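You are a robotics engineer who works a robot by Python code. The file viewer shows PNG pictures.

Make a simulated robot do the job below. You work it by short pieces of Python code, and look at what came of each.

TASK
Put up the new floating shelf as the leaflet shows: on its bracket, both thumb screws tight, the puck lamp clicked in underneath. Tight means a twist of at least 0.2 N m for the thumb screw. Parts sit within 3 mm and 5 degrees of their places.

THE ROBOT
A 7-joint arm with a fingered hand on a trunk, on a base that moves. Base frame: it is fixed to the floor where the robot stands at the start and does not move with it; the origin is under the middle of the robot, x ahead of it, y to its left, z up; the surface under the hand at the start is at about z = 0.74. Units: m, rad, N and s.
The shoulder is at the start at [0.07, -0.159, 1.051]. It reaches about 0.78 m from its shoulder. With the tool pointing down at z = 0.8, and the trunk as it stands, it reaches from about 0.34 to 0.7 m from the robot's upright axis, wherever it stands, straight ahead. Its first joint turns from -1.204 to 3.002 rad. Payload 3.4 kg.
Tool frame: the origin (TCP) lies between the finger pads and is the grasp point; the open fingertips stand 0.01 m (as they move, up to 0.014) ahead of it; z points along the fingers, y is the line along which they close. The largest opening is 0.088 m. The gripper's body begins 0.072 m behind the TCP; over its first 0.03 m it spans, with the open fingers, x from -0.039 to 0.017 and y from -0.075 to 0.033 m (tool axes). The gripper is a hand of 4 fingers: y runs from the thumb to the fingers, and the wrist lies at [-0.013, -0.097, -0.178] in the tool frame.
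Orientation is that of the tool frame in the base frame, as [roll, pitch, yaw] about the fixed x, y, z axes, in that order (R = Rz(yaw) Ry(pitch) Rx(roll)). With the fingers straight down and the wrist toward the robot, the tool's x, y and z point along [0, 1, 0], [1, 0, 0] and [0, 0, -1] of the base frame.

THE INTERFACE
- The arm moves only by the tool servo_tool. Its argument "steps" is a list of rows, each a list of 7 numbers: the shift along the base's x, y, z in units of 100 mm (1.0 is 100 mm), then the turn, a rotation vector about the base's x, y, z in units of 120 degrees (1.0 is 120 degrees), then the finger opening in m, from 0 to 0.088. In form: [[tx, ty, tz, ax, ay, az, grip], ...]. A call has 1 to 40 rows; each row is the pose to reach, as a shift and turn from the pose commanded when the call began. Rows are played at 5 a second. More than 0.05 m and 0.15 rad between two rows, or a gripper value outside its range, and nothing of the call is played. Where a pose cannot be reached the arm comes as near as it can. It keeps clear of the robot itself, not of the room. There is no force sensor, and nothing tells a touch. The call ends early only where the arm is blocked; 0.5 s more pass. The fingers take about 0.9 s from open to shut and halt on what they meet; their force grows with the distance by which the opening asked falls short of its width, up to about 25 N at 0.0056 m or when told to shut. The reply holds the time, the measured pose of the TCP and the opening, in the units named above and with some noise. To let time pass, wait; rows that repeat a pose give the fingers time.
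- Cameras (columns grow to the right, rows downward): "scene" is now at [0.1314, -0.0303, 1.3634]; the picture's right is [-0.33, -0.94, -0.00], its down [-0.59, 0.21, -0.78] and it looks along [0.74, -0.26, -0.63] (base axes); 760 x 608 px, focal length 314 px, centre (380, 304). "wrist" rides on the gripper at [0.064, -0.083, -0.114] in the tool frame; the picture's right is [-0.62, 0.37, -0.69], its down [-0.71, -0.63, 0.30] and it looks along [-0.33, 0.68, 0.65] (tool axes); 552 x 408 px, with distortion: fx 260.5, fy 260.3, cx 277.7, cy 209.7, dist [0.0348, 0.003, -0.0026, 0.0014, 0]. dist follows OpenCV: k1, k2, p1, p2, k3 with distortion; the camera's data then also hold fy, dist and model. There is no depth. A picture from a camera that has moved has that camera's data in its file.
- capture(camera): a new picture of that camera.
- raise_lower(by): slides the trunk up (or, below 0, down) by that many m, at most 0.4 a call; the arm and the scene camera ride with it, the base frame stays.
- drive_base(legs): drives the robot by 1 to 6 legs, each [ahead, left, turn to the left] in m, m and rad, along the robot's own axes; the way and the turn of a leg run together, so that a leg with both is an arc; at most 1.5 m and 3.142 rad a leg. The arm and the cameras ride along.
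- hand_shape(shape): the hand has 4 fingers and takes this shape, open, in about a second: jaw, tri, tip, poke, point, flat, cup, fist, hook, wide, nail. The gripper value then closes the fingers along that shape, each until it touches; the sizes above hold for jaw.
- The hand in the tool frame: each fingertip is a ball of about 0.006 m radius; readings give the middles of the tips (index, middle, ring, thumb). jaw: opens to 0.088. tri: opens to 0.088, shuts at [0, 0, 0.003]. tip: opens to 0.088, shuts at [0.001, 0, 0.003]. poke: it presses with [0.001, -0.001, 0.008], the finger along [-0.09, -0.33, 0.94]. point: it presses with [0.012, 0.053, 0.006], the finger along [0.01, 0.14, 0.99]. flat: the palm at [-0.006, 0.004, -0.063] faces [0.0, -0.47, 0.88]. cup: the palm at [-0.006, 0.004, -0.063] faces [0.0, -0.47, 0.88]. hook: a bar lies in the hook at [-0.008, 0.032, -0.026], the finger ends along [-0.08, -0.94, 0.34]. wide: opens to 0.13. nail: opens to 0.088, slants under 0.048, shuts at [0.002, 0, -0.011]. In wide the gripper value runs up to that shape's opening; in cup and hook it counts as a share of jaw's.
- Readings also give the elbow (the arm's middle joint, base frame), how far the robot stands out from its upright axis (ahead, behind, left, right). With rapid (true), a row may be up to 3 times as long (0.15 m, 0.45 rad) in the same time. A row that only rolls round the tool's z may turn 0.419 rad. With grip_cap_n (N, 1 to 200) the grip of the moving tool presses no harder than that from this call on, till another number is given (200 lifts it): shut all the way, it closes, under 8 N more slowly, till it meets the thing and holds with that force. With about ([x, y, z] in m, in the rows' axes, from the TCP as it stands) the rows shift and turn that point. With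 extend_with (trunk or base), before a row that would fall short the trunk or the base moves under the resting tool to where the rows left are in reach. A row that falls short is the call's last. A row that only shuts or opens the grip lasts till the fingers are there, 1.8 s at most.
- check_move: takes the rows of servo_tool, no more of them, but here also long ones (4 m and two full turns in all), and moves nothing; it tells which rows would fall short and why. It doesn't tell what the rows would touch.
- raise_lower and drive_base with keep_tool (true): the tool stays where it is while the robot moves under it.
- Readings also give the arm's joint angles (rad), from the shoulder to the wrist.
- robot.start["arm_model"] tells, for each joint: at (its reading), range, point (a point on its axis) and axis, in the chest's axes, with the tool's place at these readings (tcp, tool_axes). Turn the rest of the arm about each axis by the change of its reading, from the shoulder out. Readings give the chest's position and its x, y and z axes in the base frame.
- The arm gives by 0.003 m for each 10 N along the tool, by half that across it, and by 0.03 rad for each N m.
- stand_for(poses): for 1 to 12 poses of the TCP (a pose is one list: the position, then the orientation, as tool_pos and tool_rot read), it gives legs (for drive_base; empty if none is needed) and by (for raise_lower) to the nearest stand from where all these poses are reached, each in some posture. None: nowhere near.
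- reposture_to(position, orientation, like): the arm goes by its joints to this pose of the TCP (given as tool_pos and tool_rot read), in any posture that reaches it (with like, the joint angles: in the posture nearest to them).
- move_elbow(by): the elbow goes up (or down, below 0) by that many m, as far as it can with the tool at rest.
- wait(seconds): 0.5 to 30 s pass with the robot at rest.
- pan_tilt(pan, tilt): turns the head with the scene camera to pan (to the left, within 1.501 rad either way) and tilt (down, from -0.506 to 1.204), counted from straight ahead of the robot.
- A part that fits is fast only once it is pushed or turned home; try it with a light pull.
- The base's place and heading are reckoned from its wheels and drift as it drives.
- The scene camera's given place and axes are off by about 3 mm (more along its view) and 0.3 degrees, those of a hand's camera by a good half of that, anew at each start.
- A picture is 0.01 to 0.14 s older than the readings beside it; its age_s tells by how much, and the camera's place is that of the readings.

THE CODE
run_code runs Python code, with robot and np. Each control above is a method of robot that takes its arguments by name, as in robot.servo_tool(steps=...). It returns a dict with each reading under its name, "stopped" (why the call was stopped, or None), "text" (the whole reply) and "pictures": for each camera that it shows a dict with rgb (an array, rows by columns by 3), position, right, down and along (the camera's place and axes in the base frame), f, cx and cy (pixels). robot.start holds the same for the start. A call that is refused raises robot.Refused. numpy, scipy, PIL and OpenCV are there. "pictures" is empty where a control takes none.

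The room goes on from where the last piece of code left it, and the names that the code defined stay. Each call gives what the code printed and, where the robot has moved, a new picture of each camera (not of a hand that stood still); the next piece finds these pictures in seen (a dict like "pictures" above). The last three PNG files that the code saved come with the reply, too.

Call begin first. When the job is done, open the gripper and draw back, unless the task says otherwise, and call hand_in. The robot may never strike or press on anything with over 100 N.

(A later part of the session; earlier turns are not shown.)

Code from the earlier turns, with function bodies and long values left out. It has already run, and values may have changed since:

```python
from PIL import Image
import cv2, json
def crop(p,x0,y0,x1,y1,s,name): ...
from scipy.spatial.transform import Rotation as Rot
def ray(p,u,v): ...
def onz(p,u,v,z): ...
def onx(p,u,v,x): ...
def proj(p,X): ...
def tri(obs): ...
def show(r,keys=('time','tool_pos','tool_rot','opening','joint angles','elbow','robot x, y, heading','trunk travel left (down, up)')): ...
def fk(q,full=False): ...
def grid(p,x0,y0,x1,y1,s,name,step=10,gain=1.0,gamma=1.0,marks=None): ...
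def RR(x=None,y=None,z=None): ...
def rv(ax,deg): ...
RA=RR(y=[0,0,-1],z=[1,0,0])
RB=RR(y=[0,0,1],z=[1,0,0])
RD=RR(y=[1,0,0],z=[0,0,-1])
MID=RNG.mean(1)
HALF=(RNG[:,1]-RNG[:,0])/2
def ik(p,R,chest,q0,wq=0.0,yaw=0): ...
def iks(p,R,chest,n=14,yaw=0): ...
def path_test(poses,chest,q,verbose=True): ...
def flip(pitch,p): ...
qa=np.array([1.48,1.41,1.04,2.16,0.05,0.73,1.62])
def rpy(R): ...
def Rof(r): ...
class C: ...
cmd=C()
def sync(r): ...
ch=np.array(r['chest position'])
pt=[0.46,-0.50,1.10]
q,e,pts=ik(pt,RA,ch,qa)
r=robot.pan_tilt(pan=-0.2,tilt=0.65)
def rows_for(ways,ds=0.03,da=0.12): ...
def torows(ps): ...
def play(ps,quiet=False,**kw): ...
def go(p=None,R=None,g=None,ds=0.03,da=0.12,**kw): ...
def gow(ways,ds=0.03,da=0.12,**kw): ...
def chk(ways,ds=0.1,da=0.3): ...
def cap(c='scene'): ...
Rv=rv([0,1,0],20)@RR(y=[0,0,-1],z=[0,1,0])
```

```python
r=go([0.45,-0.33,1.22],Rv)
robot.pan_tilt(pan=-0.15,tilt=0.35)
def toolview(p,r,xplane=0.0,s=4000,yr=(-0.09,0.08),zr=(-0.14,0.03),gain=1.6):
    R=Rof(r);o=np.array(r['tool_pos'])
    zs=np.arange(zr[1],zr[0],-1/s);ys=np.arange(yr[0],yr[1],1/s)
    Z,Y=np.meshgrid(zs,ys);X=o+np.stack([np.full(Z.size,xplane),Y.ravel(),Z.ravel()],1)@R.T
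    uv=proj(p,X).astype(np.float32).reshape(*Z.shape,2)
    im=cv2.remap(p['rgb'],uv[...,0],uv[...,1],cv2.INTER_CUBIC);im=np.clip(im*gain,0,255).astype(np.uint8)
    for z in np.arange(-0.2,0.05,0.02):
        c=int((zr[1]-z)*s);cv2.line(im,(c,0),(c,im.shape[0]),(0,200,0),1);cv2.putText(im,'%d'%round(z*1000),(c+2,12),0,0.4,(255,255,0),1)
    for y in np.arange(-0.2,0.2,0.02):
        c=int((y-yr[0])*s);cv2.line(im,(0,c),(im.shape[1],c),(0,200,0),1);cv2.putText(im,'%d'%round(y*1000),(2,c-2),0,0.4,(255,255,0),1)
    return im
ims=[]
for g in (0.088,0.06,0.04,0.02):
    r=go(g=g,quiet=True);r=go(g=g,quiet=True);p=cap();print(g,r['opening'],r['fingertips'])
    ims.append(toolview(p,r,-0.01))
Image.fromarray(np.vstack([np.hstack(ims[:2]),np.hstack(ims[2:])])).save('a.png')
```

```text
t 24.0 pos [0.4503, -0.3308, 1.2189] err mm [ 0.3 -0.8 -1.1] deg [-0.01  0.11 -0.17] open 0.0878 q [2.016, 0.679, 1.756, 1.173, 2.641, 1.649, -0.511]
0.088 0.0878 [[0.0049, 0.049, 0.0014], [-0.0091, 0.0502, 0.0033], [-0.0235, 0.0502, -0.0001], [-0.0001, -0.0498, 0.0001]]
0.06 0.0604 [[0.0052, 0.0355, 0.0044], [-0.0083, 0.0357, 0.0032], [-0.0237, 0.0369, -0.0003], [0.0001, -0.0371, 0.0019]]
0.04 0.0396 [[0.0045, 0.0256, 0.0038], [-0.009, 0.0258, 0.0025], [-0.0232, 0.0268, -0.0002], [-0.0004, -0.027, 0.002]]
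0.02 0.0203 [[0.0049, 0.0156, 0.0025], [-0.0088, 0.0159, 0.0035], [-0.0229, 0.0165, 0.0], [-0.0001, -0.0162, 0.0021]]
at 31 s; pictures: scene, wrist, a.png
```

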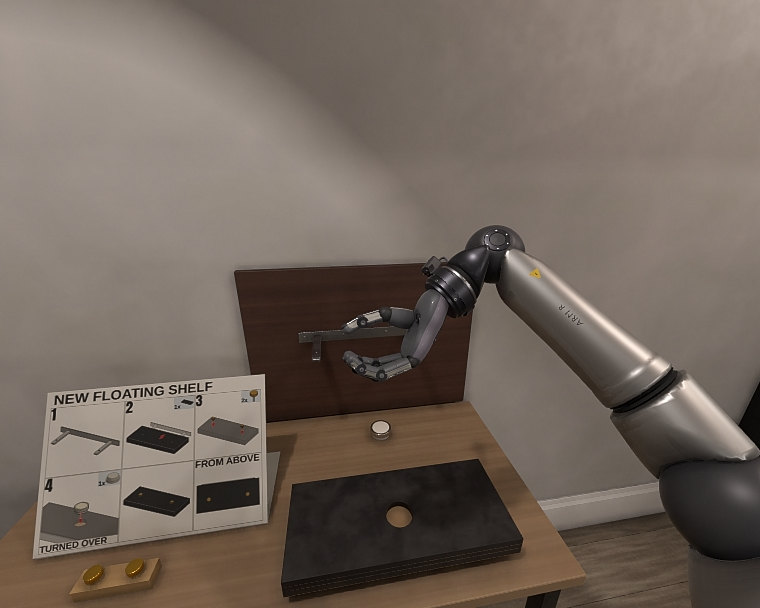

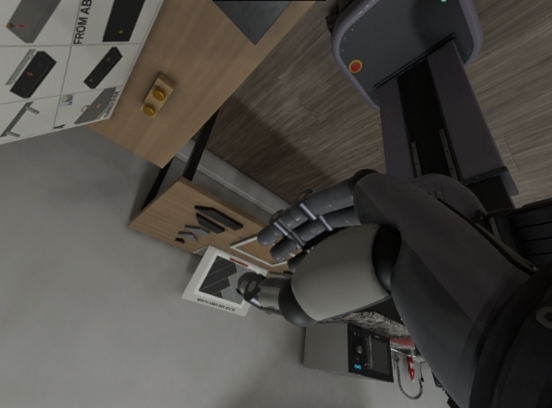

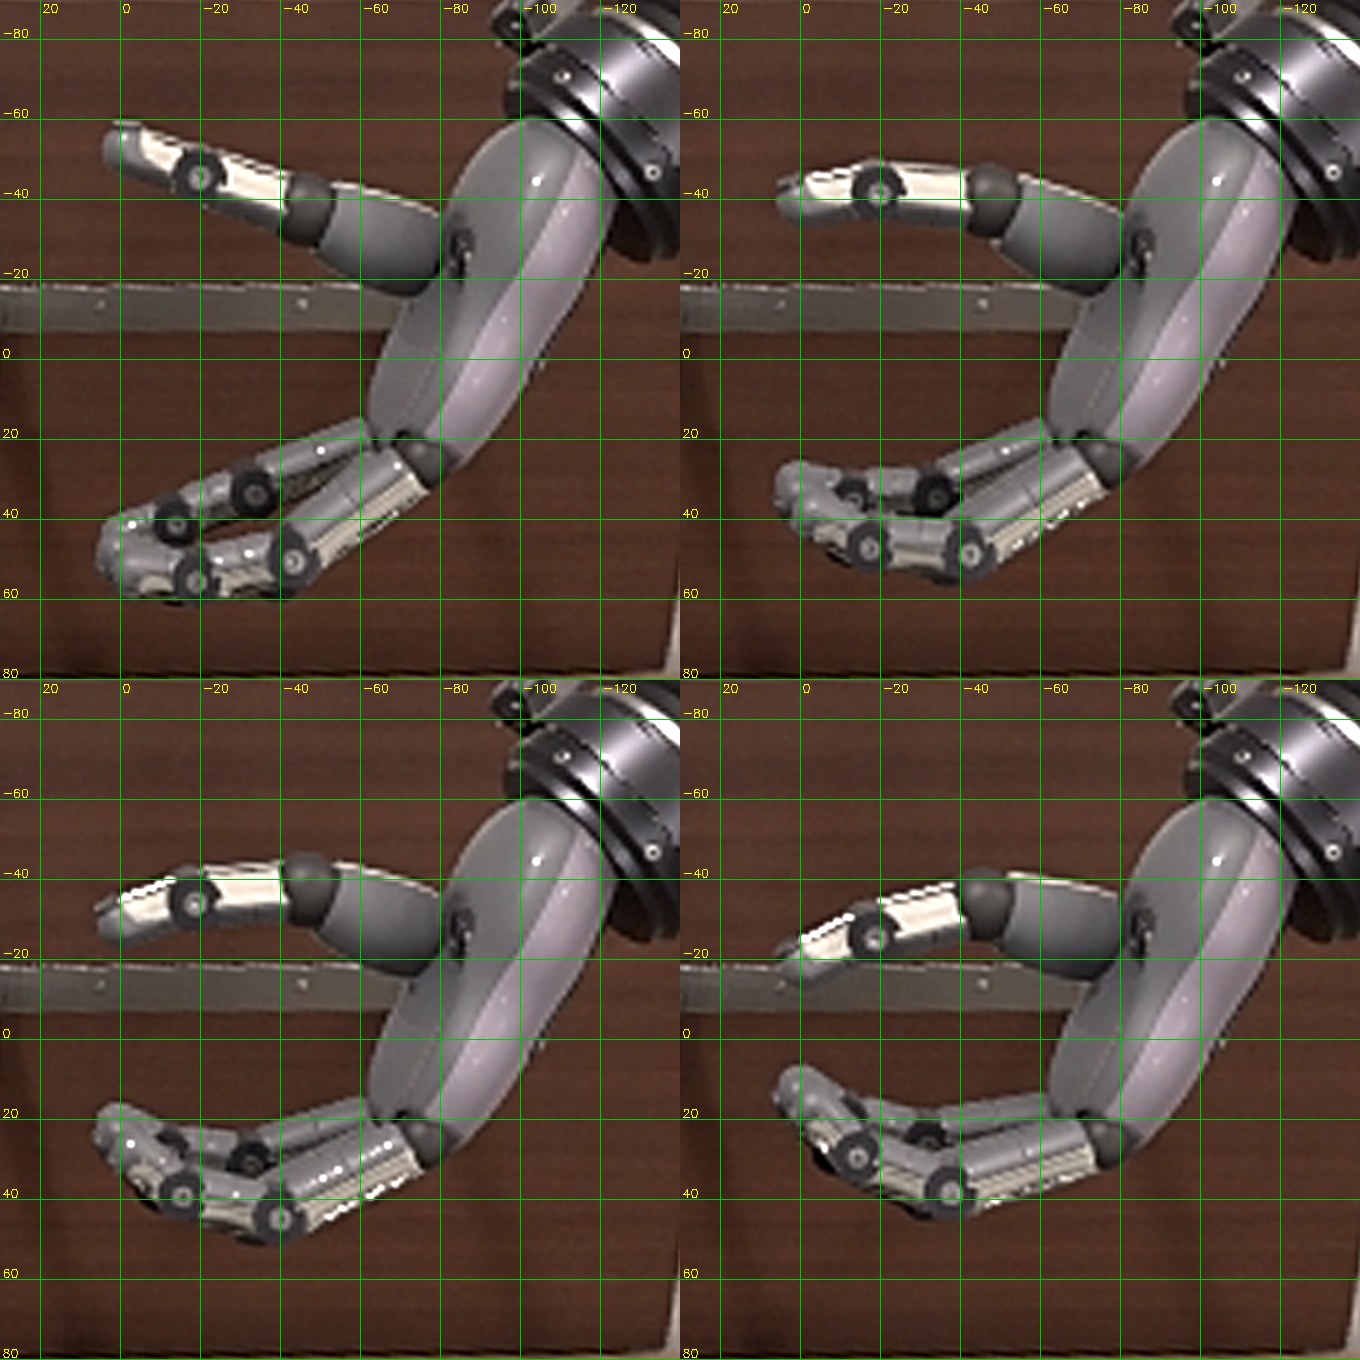

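```python
for i in range(3):
    a=cap();b=cap('wrist');print(a['position'],a['along'],b['position'],b['along'])
BOX={'table':([.40,-.74,.70],[.93,.37,.74]),'shelf':([.445,-.63,.74],[.64,-.2,.805]),'panel':([.905,-.75,.74],[1.2,.8,2]),
 'rodL':([.78,-.275,1.0],[.92,-.25,1.025]),'rodR':([.78,-.535,1.0],[.92,-.51,1.025]),'leaf':([.59,-.158,.74],[.77,.28,1.03]),
 'lamp':([.79,-.445,.74],[.84,-.395,.768]),'block':([.5,.02,.74],[.545,.15,.79])}
HS=np.array([[-.01,.04,-.005,.022],[0,-.045,-.005,.014],[-.012,.04,-.04,.028],[0,-.04,-.045,.018],[-.01,0,-.085,.033],[-.012,-.05,-.118,.04],[-.013,-.097,-.178,.042],[.064,-.083,-.122,.03]])
def clear(p,R,elbow=None,skip=()):
    c=np.array(p)+HS[:,:3]@R.T;rad=HS[:,3]
    if elbow is not None:
        w=c[6];c=np.vstack([c,[w+(elbow-w)*s for s in (.2,.4,.6,.8,1)]]);rad=np.r_[rad,[.04,.045,.05,.055,.065]]
    best=(9,None)
    for k,(lo,hi) in BOX.items():
        if k in skip: continue
        d=(np.linalg.norm(np.maximum(0,np.maximum(np.array(lo)-c,c-np.array(hi))),axis=1)-rad).min()
        if d<best[0]: best=(round(float(d),3),k)
    return best
# wrist camera in tool frame
r=robot.wait(seconds=0.5);b=cap('wrist');Rt=Rof(r)
WC_p=Rt.T@(b['position']-np.array(r['tool_pos']));WC_R=Rt.T@np.stack([b['right'],b['down'],b['along']],1);print(WC_p,WC_R)
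def lookposes(X,c,pix=(170,190),n=18):
    dc=np.array([(pix[0]-277.7)/260.5,(pix[1]-209.7)/260.5,1]);dt=WC_R@dc;dt/=np.linalg.norm(dt)
    d=np.array(X)-np.array(c);d/=np.linalg.norm(d)
    R0=Rot.align_vectors([d],[dt])[0].as_matrix()
    out=[]
    for a in np.linspace(0,360,n,endpoint=False):
        R=rv(d,a)@R0;out.append((np.array(c)-R@WC_p,R))
    return out
def best_look(X,c,pix=(170,190),q0=None,top=3):
    q0=np.array(cmd.last['joint angles']) if q0 is None else q0;ch=np.array(cmd.last['chest position']);res=[]
    for p,R in lookposes(X,c,pix):
        if clear(p,R)[0]<0.03: continue
        q,e,pts=ik(p,R,ch,q0,wq=0.002)
        m=(HALF-abs(q-MID)).min();cl=clear(p,R,pts[3])
        if e<0.02 and m>0.15 and cl[0]>0.03: res.append((np.abs(q-q0).max(),p,R,q,m,cl))
    res.sort(key=lambda t:t[0])
    for t in res[:top]: print('  dq%.2f'%t[0],t[1].round(3),'z',t[2][:,2].round(2),'y',t[2][:,1].round(2),t[3].round(2),'m%.2f'%t[4],t[5])
    return res
for c in ([.74,-.62,1.0],[.72,-.66,.95],[.72,-.45,1.12],[.72,-.40,.95]):
    print(c);best_look([.635,-.5,.785],c,pix=(250,110))
```

```text
[ 0.1127 -0.319   1.3929] [ 0.9284 -0.1406 -0.3441] [ 0.5387 -0.4447  1.2764] [-0.538   0.6552 -0.5304]
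[ 0.1127 -0.319   1.3929] [ 0.9284 -0.1406 -0.3441] [ 0.5387 -0.4447  1.2764] [-0.538   0.6552 -0.5304]
[ 0.1127 -0.319   1.3929] [ 0.9284 -0.1406 -0.3441] [ 0.5387 -0.4447  1.2764] [-0.538   0.6552 -0.5304]
[ 0.0635 -0.0843 -0.1139] [[-0.6194 -0.7148 -0.3247]
 [ 0.3686 -0.6299  0.6836]
 [-0.6931  0.3038  0.6537]]
[0.74, -0.62, 1.0]
[0.72, -0.66, 0.95]
[0.72, -0.45, 1.12]
[0.72, -0.4, 0.95]
at 31 s; pictures: scene, wrist
```

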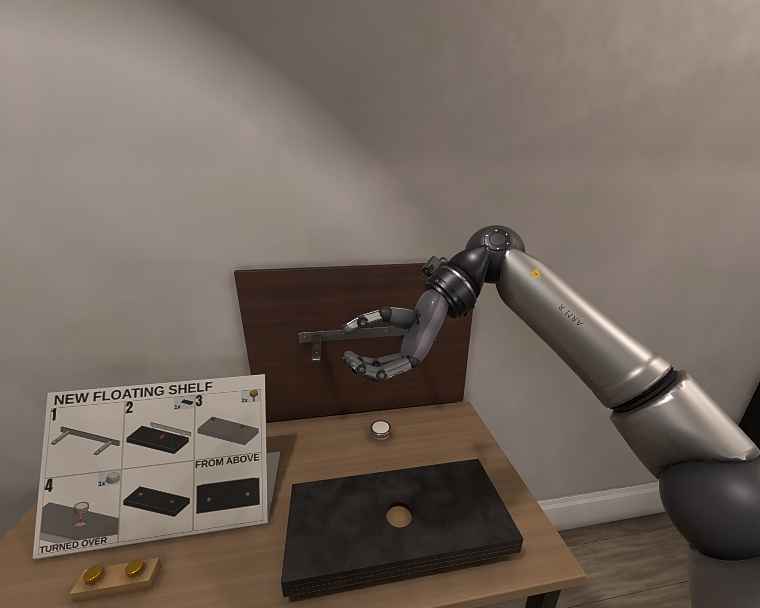

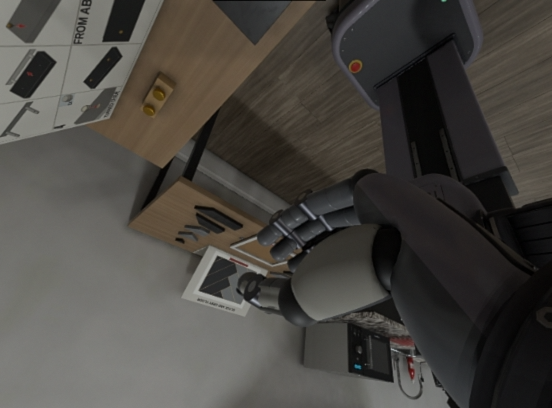

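```python
def drive(legs,**kw):
    r=robot.drive_base(legs=legs,**kw);show(r);sync(r);return r
def lift(by,**kw):
    r=robot.raise_lower(by=by,**kw);show(r);sync(r);return r
VIEWS=[]
def snap(tag,cams=('scene','wrist')):
    r=robot.wait(seconds=0.5);cmd.last=r;out=[]
    for c in cams:
        p=cap(c);p['cam']=c;p['tag']=tag;p['r']={k:v for k,v in r.items() if k!='pictures'};p['id']=len(VIEWS);p['stand']=cmd.stand;VIEWS.append(p);out.append(p)
    return out if len(out)>1 else out[0]
r=go(g=0.06,quiet=True)
r=drive([[0.14,-0.12,0]]);cmd.stand=1
print(cmd.p)
q=np.array(r['joint angles']);ch=np.array(r['chest position'])
for p in ([.62,-.6,1.15],[.66,-.6,.96]):
    q,e,pts=ik(p,Rv,ch,q,wq=.002);print(q,e,clear(p,Rv,pts[3]))
chk([([.62,-.6,1.15],Rv,None),([.66,-.6,.96],Rv,None)])
```

```text
stopped: None | time=34.3 | tool_pos=[0.589, -0.453, 1.2208] | tool_rot=[-1.57, 0.351, -0.003] | opening=0.0589 | joint angles=[2.016, 0.679, 1.756, 1.171, 2.641, 1.649, -0.511] | elbow=[0.3855, -0.7381, 1.1572] | robot x, y, heading=[0.1072, -0.4281, -0.003] | trunk travel left (down, up)=[-0.674, 0.166]
[ 0.589  -0.453   1.2208]
[ 1.9004  0.8301  1.7025  0.9089  2.578   1.9427 -0.8616] 0.00043175241654271816 (0.166, 'panel')
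[ 1.5111  0.8207  1.708   0.894   2.4499  1.7488 -1.2086] 0.00027175305146617427 (0.094, 'shelf')
every row is in reach
fingertips at the last pose, as now bent (base frame): [[0.651, -0.596, 0.923], [0.638, -0.596, 0.928], [0.625, -0.598, 0.933], [0.671, -0.597, 0.994]]
at 34 s; pictures: scene, wrist
```

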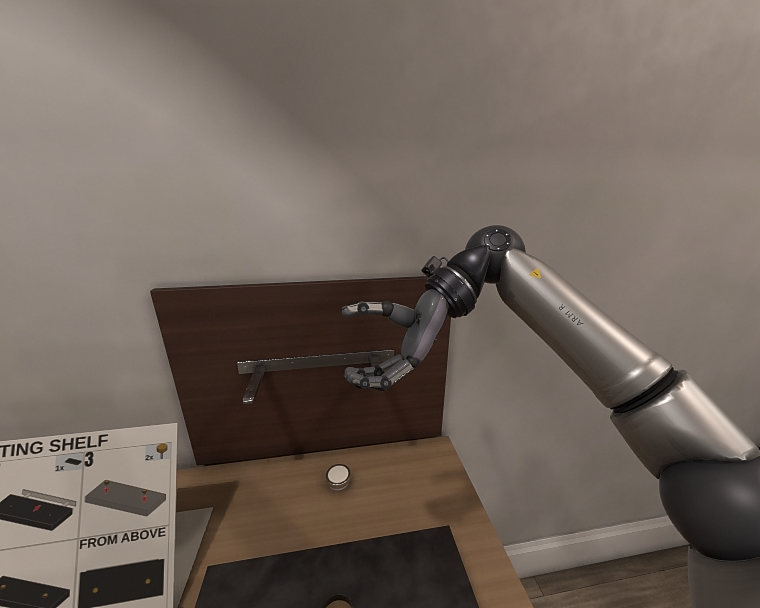

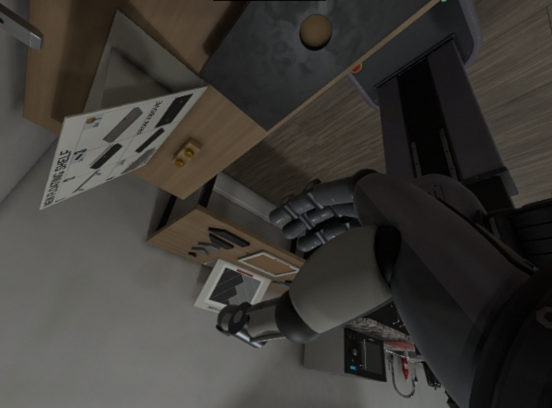

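```python
robot.pan_tilt(pan=0.05,tilt=0.65)
r=go([.62,-.6,1.15]);snap('v1')
r=go([.67,-.6,.95]);s,w=snap('v2')
grid(w,0,0,552,408,2.5,'a.png',step=20,gain=1.6,gamma=0.7)
```

```text
t 37.6 pos [0.6199, -0.5991, 1.1488] err mm [-0.1  0.9 -1.2] deg [-0.   -0.06  0.06] open 0.0589 q [1.895, 0.836, 1.714, 0.932, 2.574, 1.934, -0.845]
t 40.2 pos [0.6677, -0.5993, 0.9492] err mm [-2.3  0.7 -0.8] deg [ 0.05 -0.    0.09] open 0.0589 q [1.538, 0.78, 1.62, 0.829, 2.496, 1.742, -1.257]
at 41 s; pictures: scene, wrist, a.png
```

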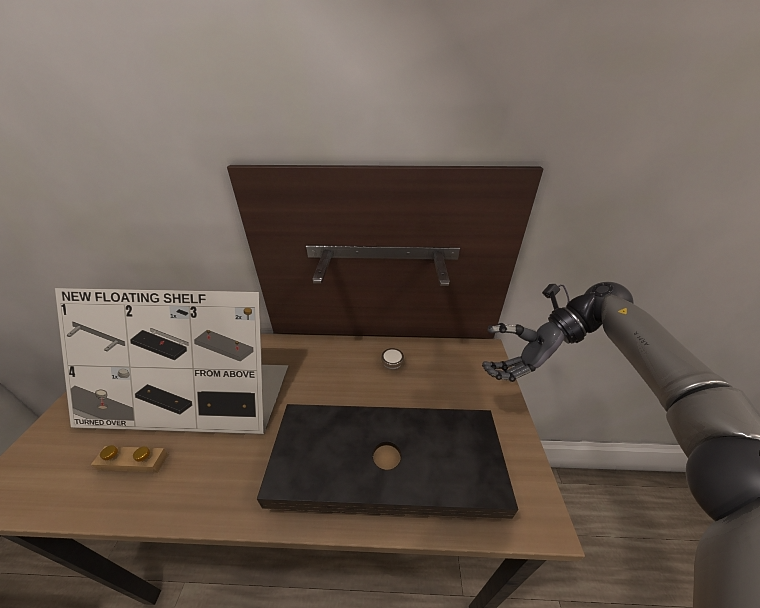

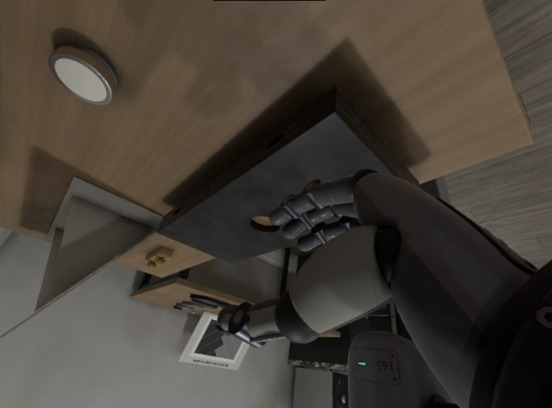

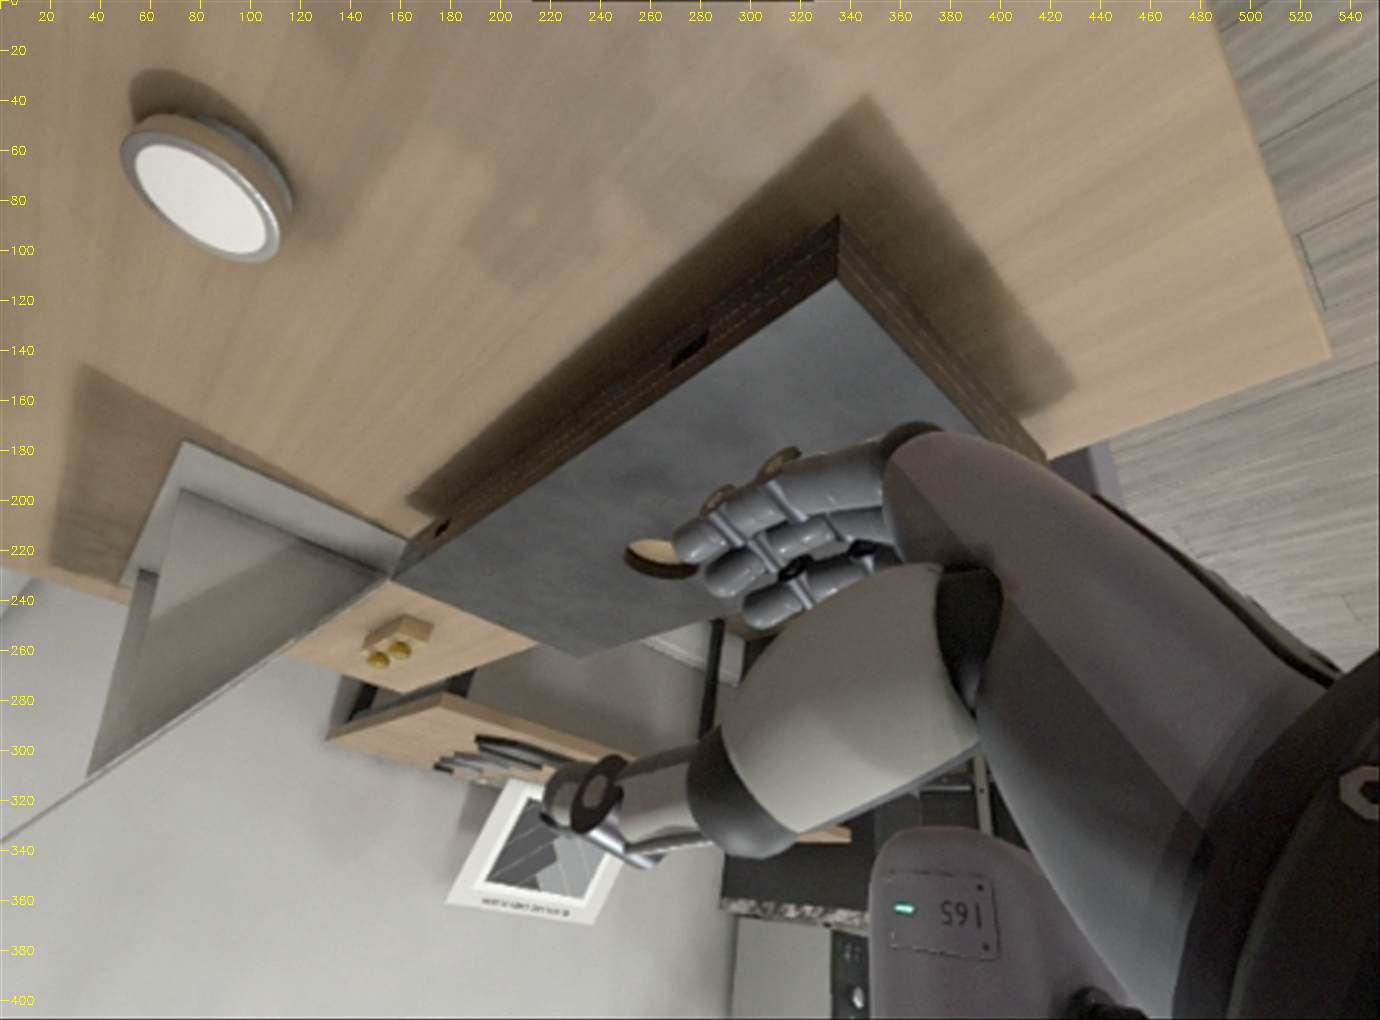

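```python
q=np.array(r['joint angles']);ch=np.array(r['chest position'])
for p,R in (([.70,-.57,.885],Rv),([.70,-.55,.89],rv([0,0,1],-20)@Rv)):
    q,e,pts=ik(p,R,ch,q,wq=.002);print(q,e,clear(p,R,pts[3]))
chk([([.70,-.57,.885],Rv,None)])
r=go([.70,-.57,.885],ds=0.02);s,w=snap('v3')
grid(w,150,60,420,260,5,'a.png',step=10,gain=2.2,gamma=0.7)
```

```text
[ 1.3973  0.4608  1.7997  0.3434  2.2909  1.8218 -1.4434] 0.0024488511369262236 (0.03, 'shelf')
[ 1.2815  0.8708  1.8279  1.1783  2.3335  1.2327 -0.9529] 9.88716077723763e-05 (0.028, 'shelf')
every row is in reach
fingertips at the last pose, as now bent (base frame): [[0.691, -0.566, 0.848], [0.678, -0.566, 0.853], [0.665, -0.568, 0.858], [0.711, -0.567, 0.919]]
t 42.0 pos [0.6995, -0.5688, 0.8846] err mm [-0.5  1.2 -0.4] deg [ 0.05 -0.    0.21] open 0.0589 q [1.435, 0.517, 1.6, 0.456, 2.475, 1.758, -1.426]
at 43 s; pictures: scene, wrist, a.png
```

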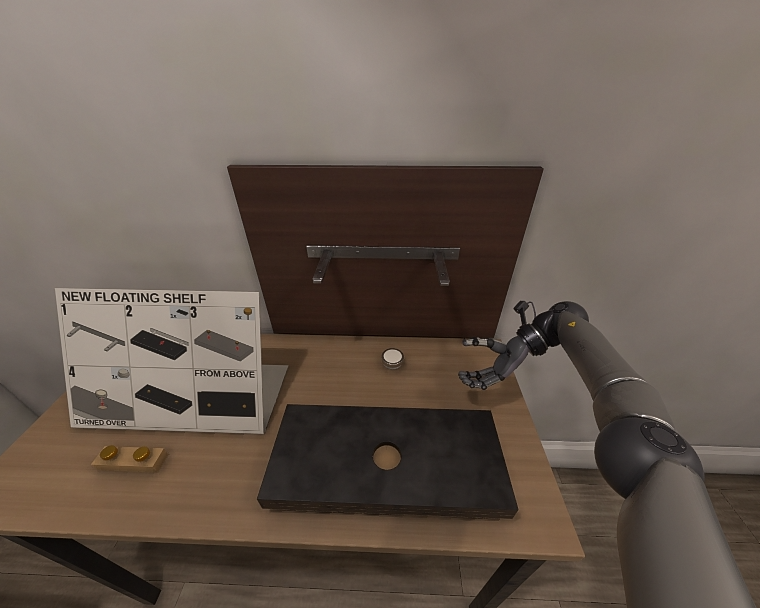

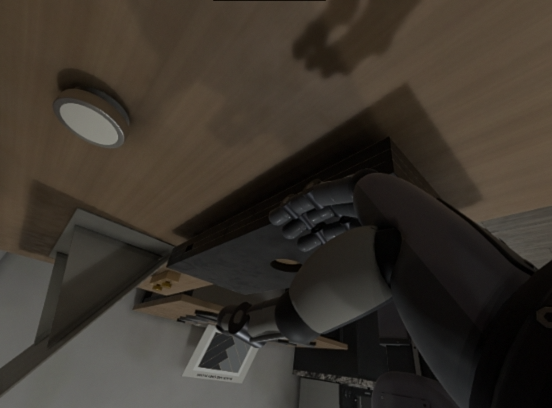

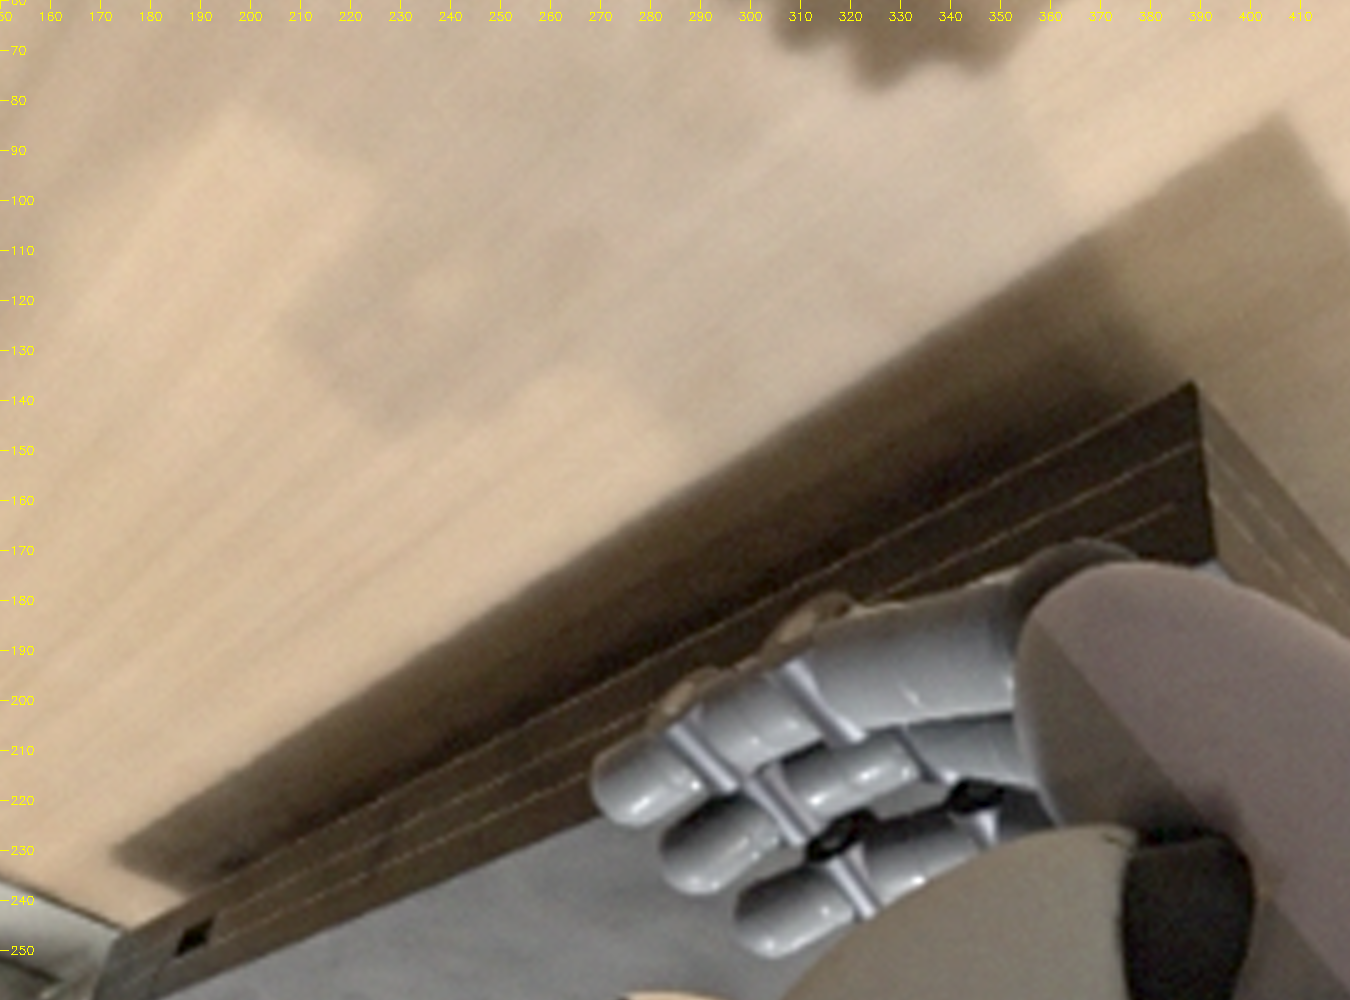

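```python
def campose(c,R): return np.array(c)-R@WC_p
def test(p,R,q=None):
    r=cmd.last;q=np.array(r['joint angles']) if q is None else q
    q,e,pts=ik(p,R,np.array(r['chest position']),q,wq=.002,yaw=r['robot x, y, heading'][2]);print('test',np.round(p,3),q.round(2),'e%.3f'%e,'m%.2f'%(HALF-abs(q-MID)).min(),clear(p,R,pts[3]));return q
R=rv([1,0,0],20)@rv([0,1,0],-10)@Rv;p=campose([.765,-.65,.93],R);test(p,R);chk([(p,R,None)])
r=go(p,R,ds=0.02);s,w=snap('v4')
grid(w,150,40,450,260,4.5,'a.png',step=10,gain=2.2,gamma=0.7)
```

```text
test [ 0.688 -0.518  0.901] [ 1.16  0.64  2.01  0.83  2.5   1.53 -1.48] e0.000 m0.37 (0.028, 'shelf')
every row is in reach
fingertips at the last pose, as now bent (base frame): [[0.685, -0.502, 0.867], [0.671, -0.503, 0.869], [0.658, -0.506, 0.871], [0.693, -0.528, 0.935]]
t 43.9 pos [0.6875, -0.5178, 0.901] err mm [-0.3  0.6 -0.3] deg [-0.02  0.06 -0.07] open 0.0589 q [1.194, 0.663, 1.92, 0.857, 2.564, 1.492, -1.492]
at 44 s; pictures: scene, wrist, a.png
```

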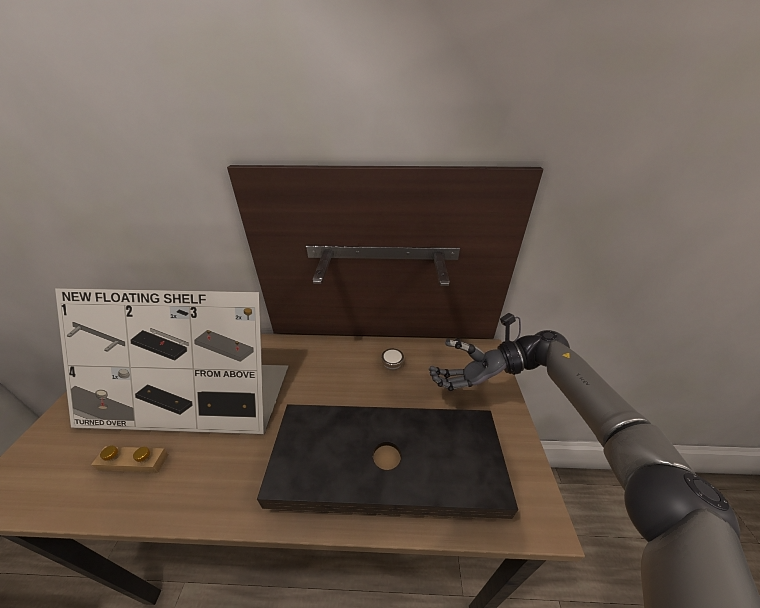

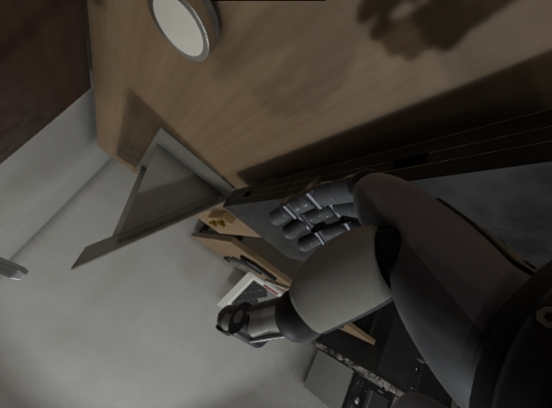

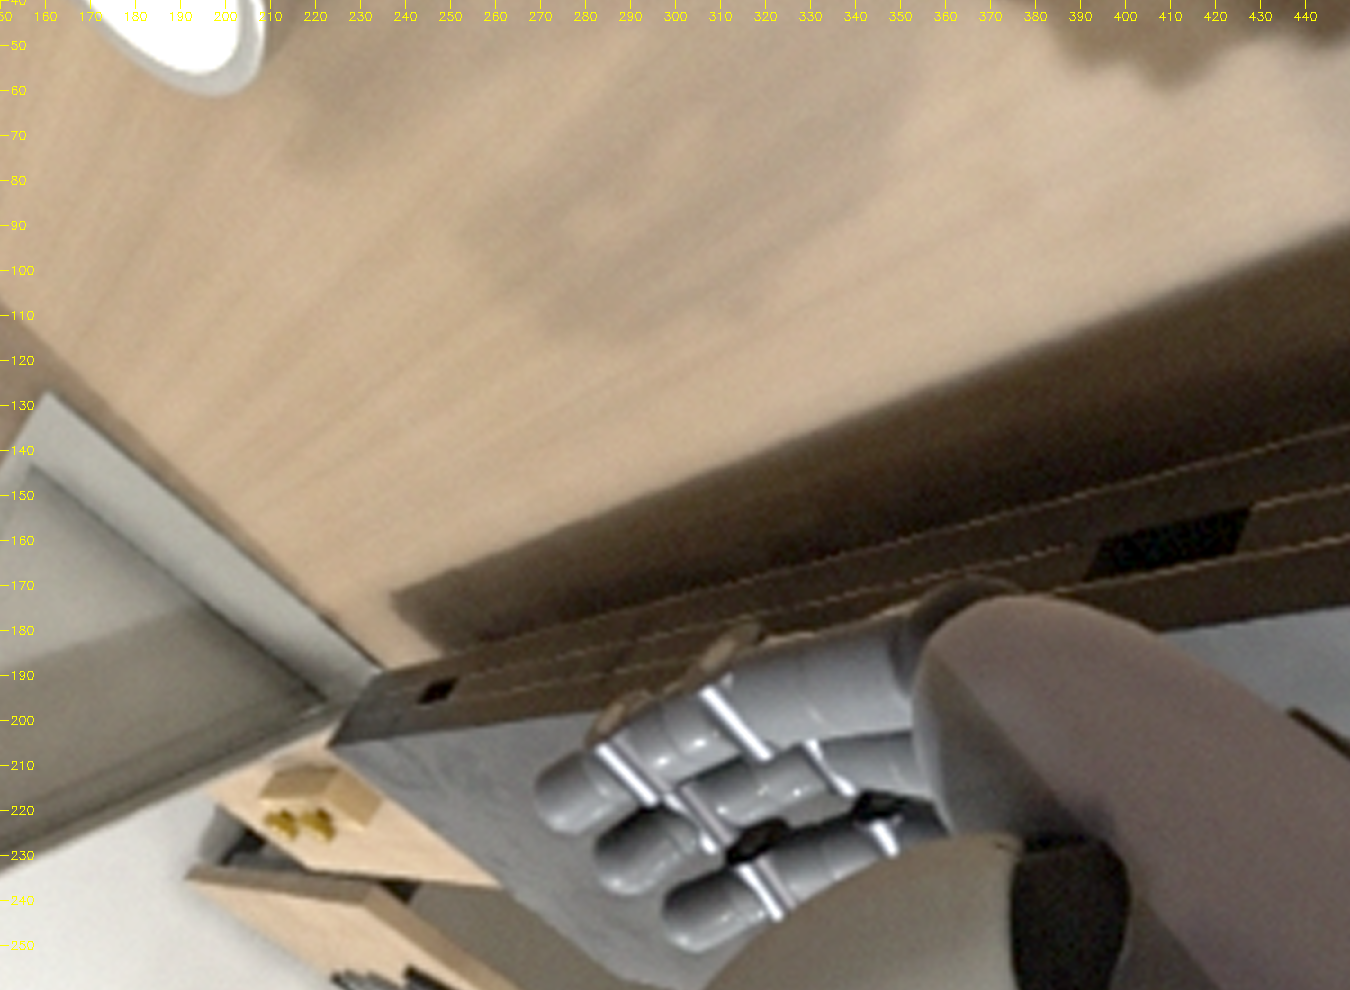

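```python
def safe(ways,skip=(),mincl=0.02,verbose=True):
    r=cmd.last;q=np.array(r['joint angles']);wc=(9,None);wm=9;we=0
    for p,R,g in rows_for(ways,0.05,0.3):
        q,e,pts=ik(p,R,np.array(r['chest position']),q,wq=.004,yaw=r['robot x, y, heading'][2])
        c=clear(p,R,pts[3],skip);wc=min(wc,c,key=lambda t:t[0]);wm=min(wm,(HALF-abs(q-MID)).min());we=max(we,e)
    t=robot.check_move(steps=[[float(x) for x in row] for row in torows(rows_for(ways,0.1,0.35))])['text']
    ok=wc[0]>=mincl and t.startswith('every row')
    if verbose or not ok: print('safe?',ok,wc,'margin %.2f e %.3f'%(wm,we),q.round(2),'' if t.startswith('every row') else t)
    return ok
def sgo(ways,skip=(),mincl=0.02,**kw):
    if not safe(ways,skip,mincl): raise RuntimeError('unsafe')
    return gow(ways,**kw)
r=sgo([([.64,-.55,1.0],Rv,None),([.64,-.55,1.12],RA,None),([.76,-.50,1.11],RA,None)]);s,w1=snap('v5')
r=sgo([([.76,-.26,1.11],RA,None)]);s,w2=snap('v6')
r=sgo([([.70,-.40,1.08],RA,None),([.70,-.42,1.0],rv([0,1,0],-20)@RA,None)]);s,w3=snap('v7')
grid(w1,0,0,552,408,2,'a.png',step=20,gain=2,gamma=0.7)
grid(w2,0,0,552,408,2,'b.png',step=20,gain=2,gamma=0.7)
grid(w3,0,0,552,408,2,'c.png',step=20,gain=2,gamma=0.7)
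```

```text
safe? True (0.033, 'rodR') margin 0.37 e 0.000 [2.13 0.57 1.31 1.58 1.23 1.13 1.13] 
t 49.5 pos [0.7582, -0.4985, 1.1061] err mm [-1.8  1.5 -3.9] deg [-0.06  0.18 -0.01] open 0.0587 q [1.909, 0.583, 1.604, 1.581, 1.07, 1.299, 1.059]
safe? True (0.029, 'rodL') margin 0.15 e 0.000 [ 2.01 -0.25  1.43  0.82  1.22  1.25  1.16] 
t 52.1 pos [0.7595, -0.2577, 1.1088] err mm [-0.5  2.3 -1.2] deg [-0.06  0.3  -0.24] open 0.0587 q [1.923, -0.26, 1.599, 0.799, 1.045, 1.321, 1.119]
safe? True (0.034, 'rodL') margin 0.35 e 0.000 [1.85 0.45 1.2  1.95 0.39 1.35 1.84] 
t 55.1 pos [0.6978, -0.4185, 0.9981] err mm [-2.2  1.5 -1.9] deg [-0.11  0.19 -0.13] open 0.0587 q [1.745, 0.469, 1.321, 1.953, 0.358, 1.403, 1.742]
at 56 s; pictures: scene, wrist, a.png, b.png, c.png
```

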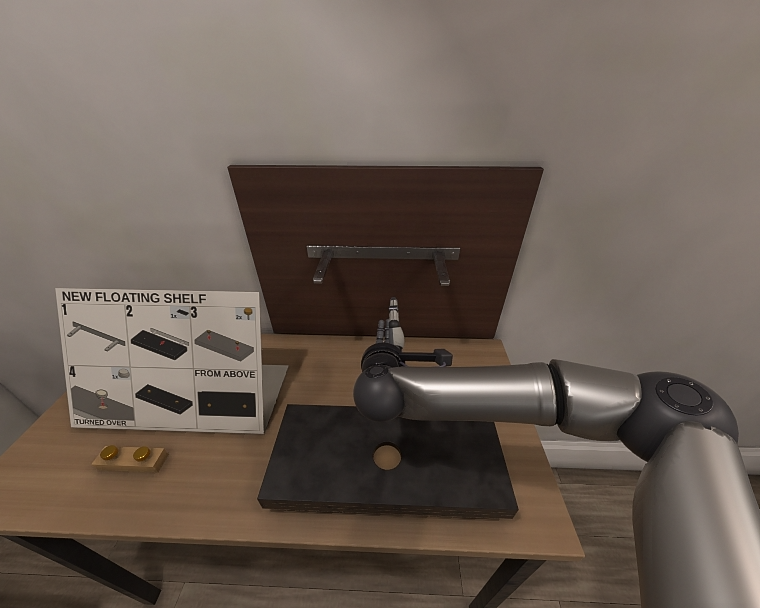

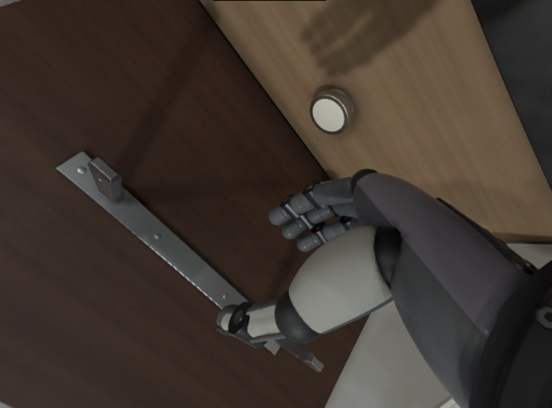

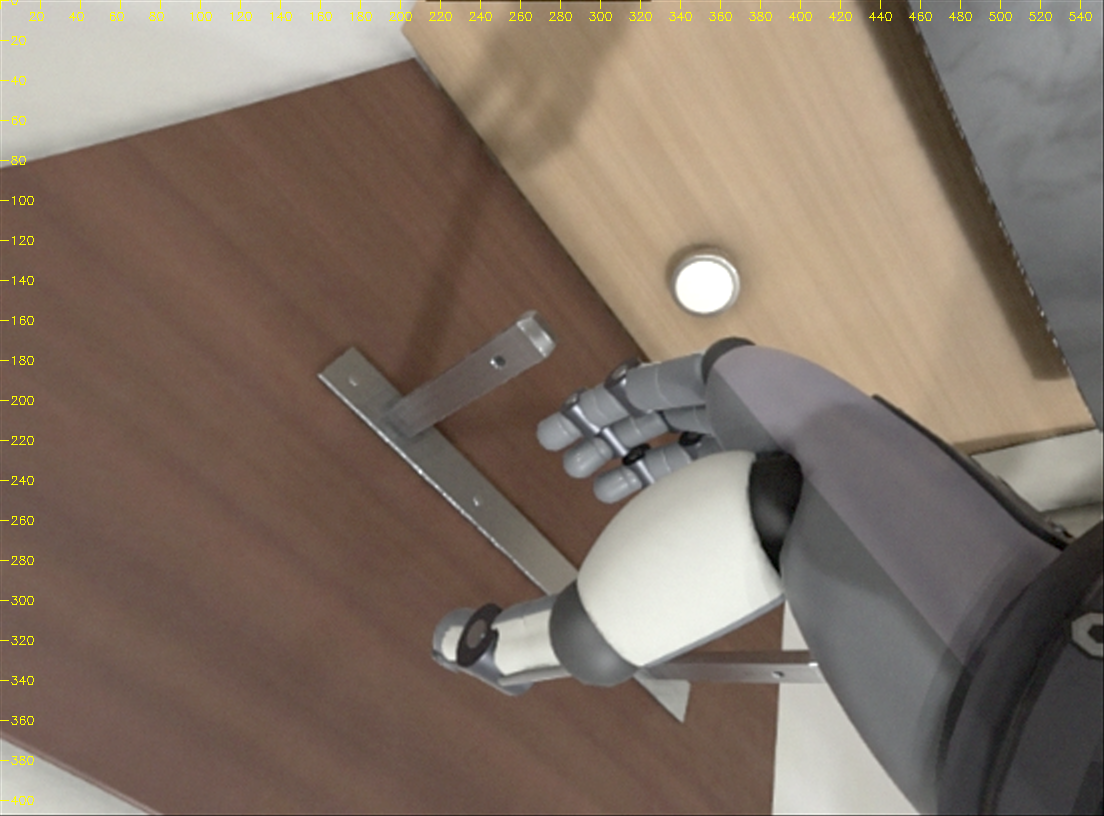

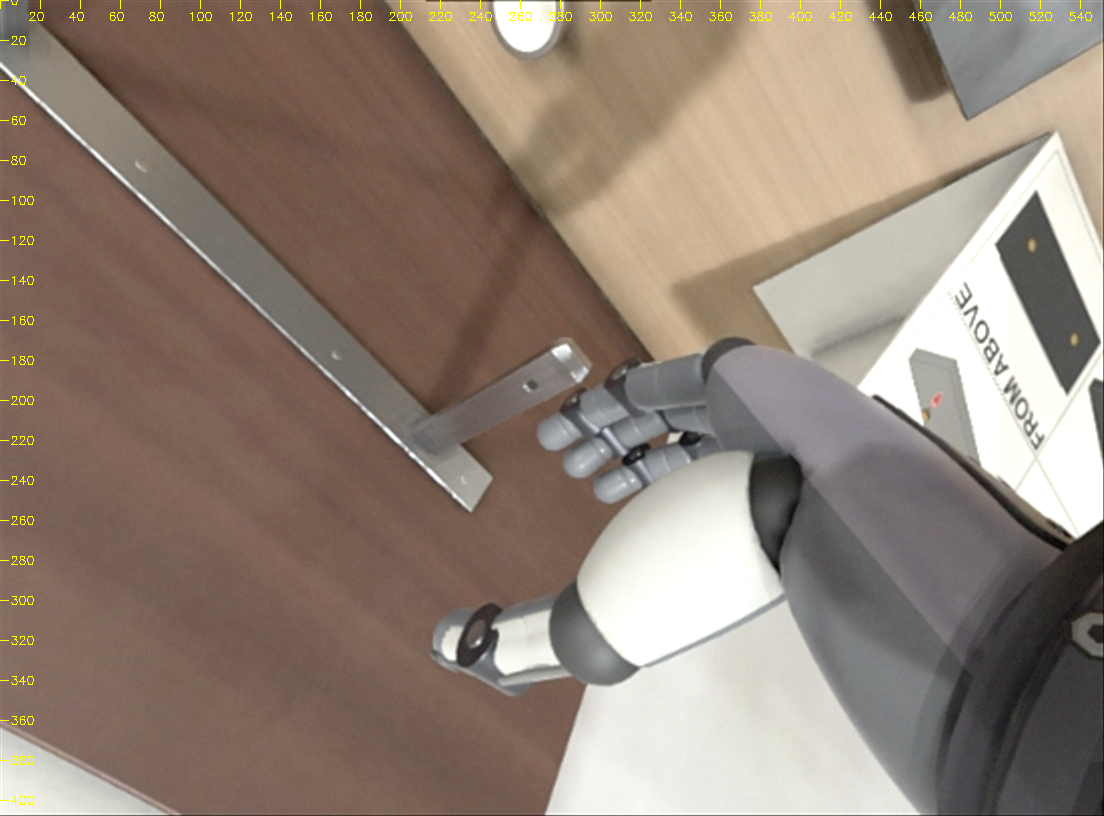

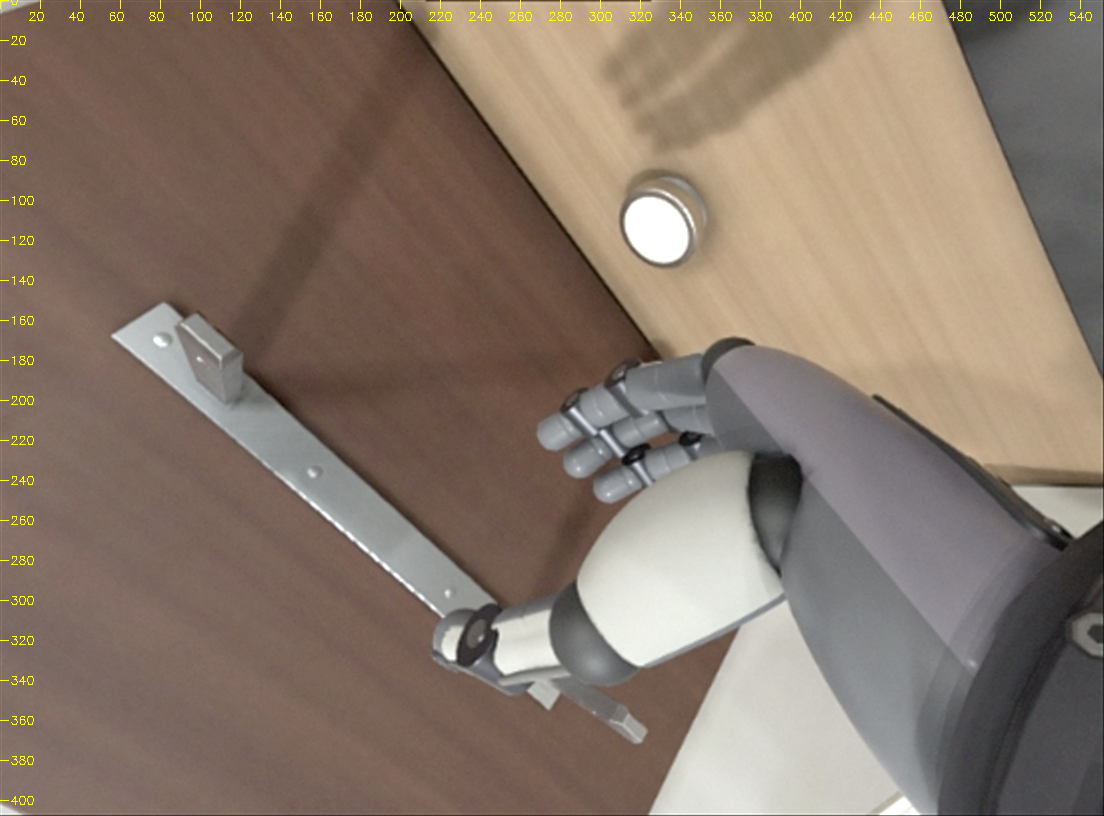

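```python
Rd1=rv([0,1,0],-15)@rv([0,0,1],90)@RD
r=sgo([([.62,-.45,1.05],RA,None),([.62,-.48,1.02],Rd1,None)]);robot.pan_tilt(pan=0.5,tilt=0.8);s,w1=snap('v8')
r=sgo([([.62,-.42,0.98],rv([0,1,0],-15)@rv([0,0,1],45)@RD,None)]);robot.pan_tilt(pan=-0.4,tilt=0.5);s,w2=snap('v9')
r=sgo([([.66,-.42,1.02],rv([0,1,0],-15)@RD,None)]);robot.pan_tilt(pan=0.3,tilt=0.35);s,w3=snap('v10')
r=sgo([([.62,-.62,1.0],rv([0,0,1],-20)@RD,None)]);robot.pan_tilt(pan=0.0,tilt=0.9);s,w4=snap('v11')
Image.fromarray(np.vstack([np.hstack([w1['rgb'],w2['rgb']]),np.hstack([w3['rgb'],w4['rgb']])])).save('a.png')
```

```text
safe? True (0.124, 'rodR') margin 0.34 e 0.000 [1.96 0.82 1.49 1.64 2.14 1.13 2.27] 
t 60.3 pos [0.6188, -0.4801, 1.0196] err mm [-1.2 -0.1 -0.4] deg [-0.03 -0.3  -0.21] open 0.0587 q [1.613, 0.778, 1.977, 1.646, 1.861, 1.347, 2.395]
safe? True (0.144, 'rodR') margin 0.09 e 0.001 [2.75 0.19 0.43 1.99 2.7  0.05 2.92] 
t 65.3 pos [0.6177, -0.4194, 0.979] err mm [-2.3  0.6 -1. ] deg [ 0.22 -0.05 -0.19] open 0.0587 q [2.751, 0.195, 0.428, 1.995, 2.59, 0.051, 3.032]
safe? False (0.093, 'rodR') margin 0.00 e 1.020 [ 2.72  0.27  0.35  1.88  2.86 -0.    3.  ] would fall short: row 1, 2, 3 (row 1: joint 5, 7 at its end (1 is at the shoulder); short by 0.006 m and 0.087 rad; another posture of the arm reaches the last pose; with extend_with the robot looks for a place from which the rows are in reach)
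fingertips at the last pose, as now bent (base frame): [[0.694, -0.414, 1.025], [0.694, -0.428, 1.025], [0.694, -0.442, 1.027], [0.624, -0.419, 1.007]]
Traceback (most recent call last):
  File "code16", line 5, in <module>
    r=sgo([([.66,-.42,1.02],rv([0,1,0],-15)@RD,None)]);robot.pan_tilt(pan=0.3,tilt=0.35);s,w3=snap('v10')
  File "code15", line 12, in sgo
    if not safe(ways,skip,mincl): raise RuntimeError('unsafe')
                                  ^^^^^^^^^^^^^^^^^^^^^^^^^^^^
RuntimeError: unsafe
at 67 s; pictures: scene, wrist
```

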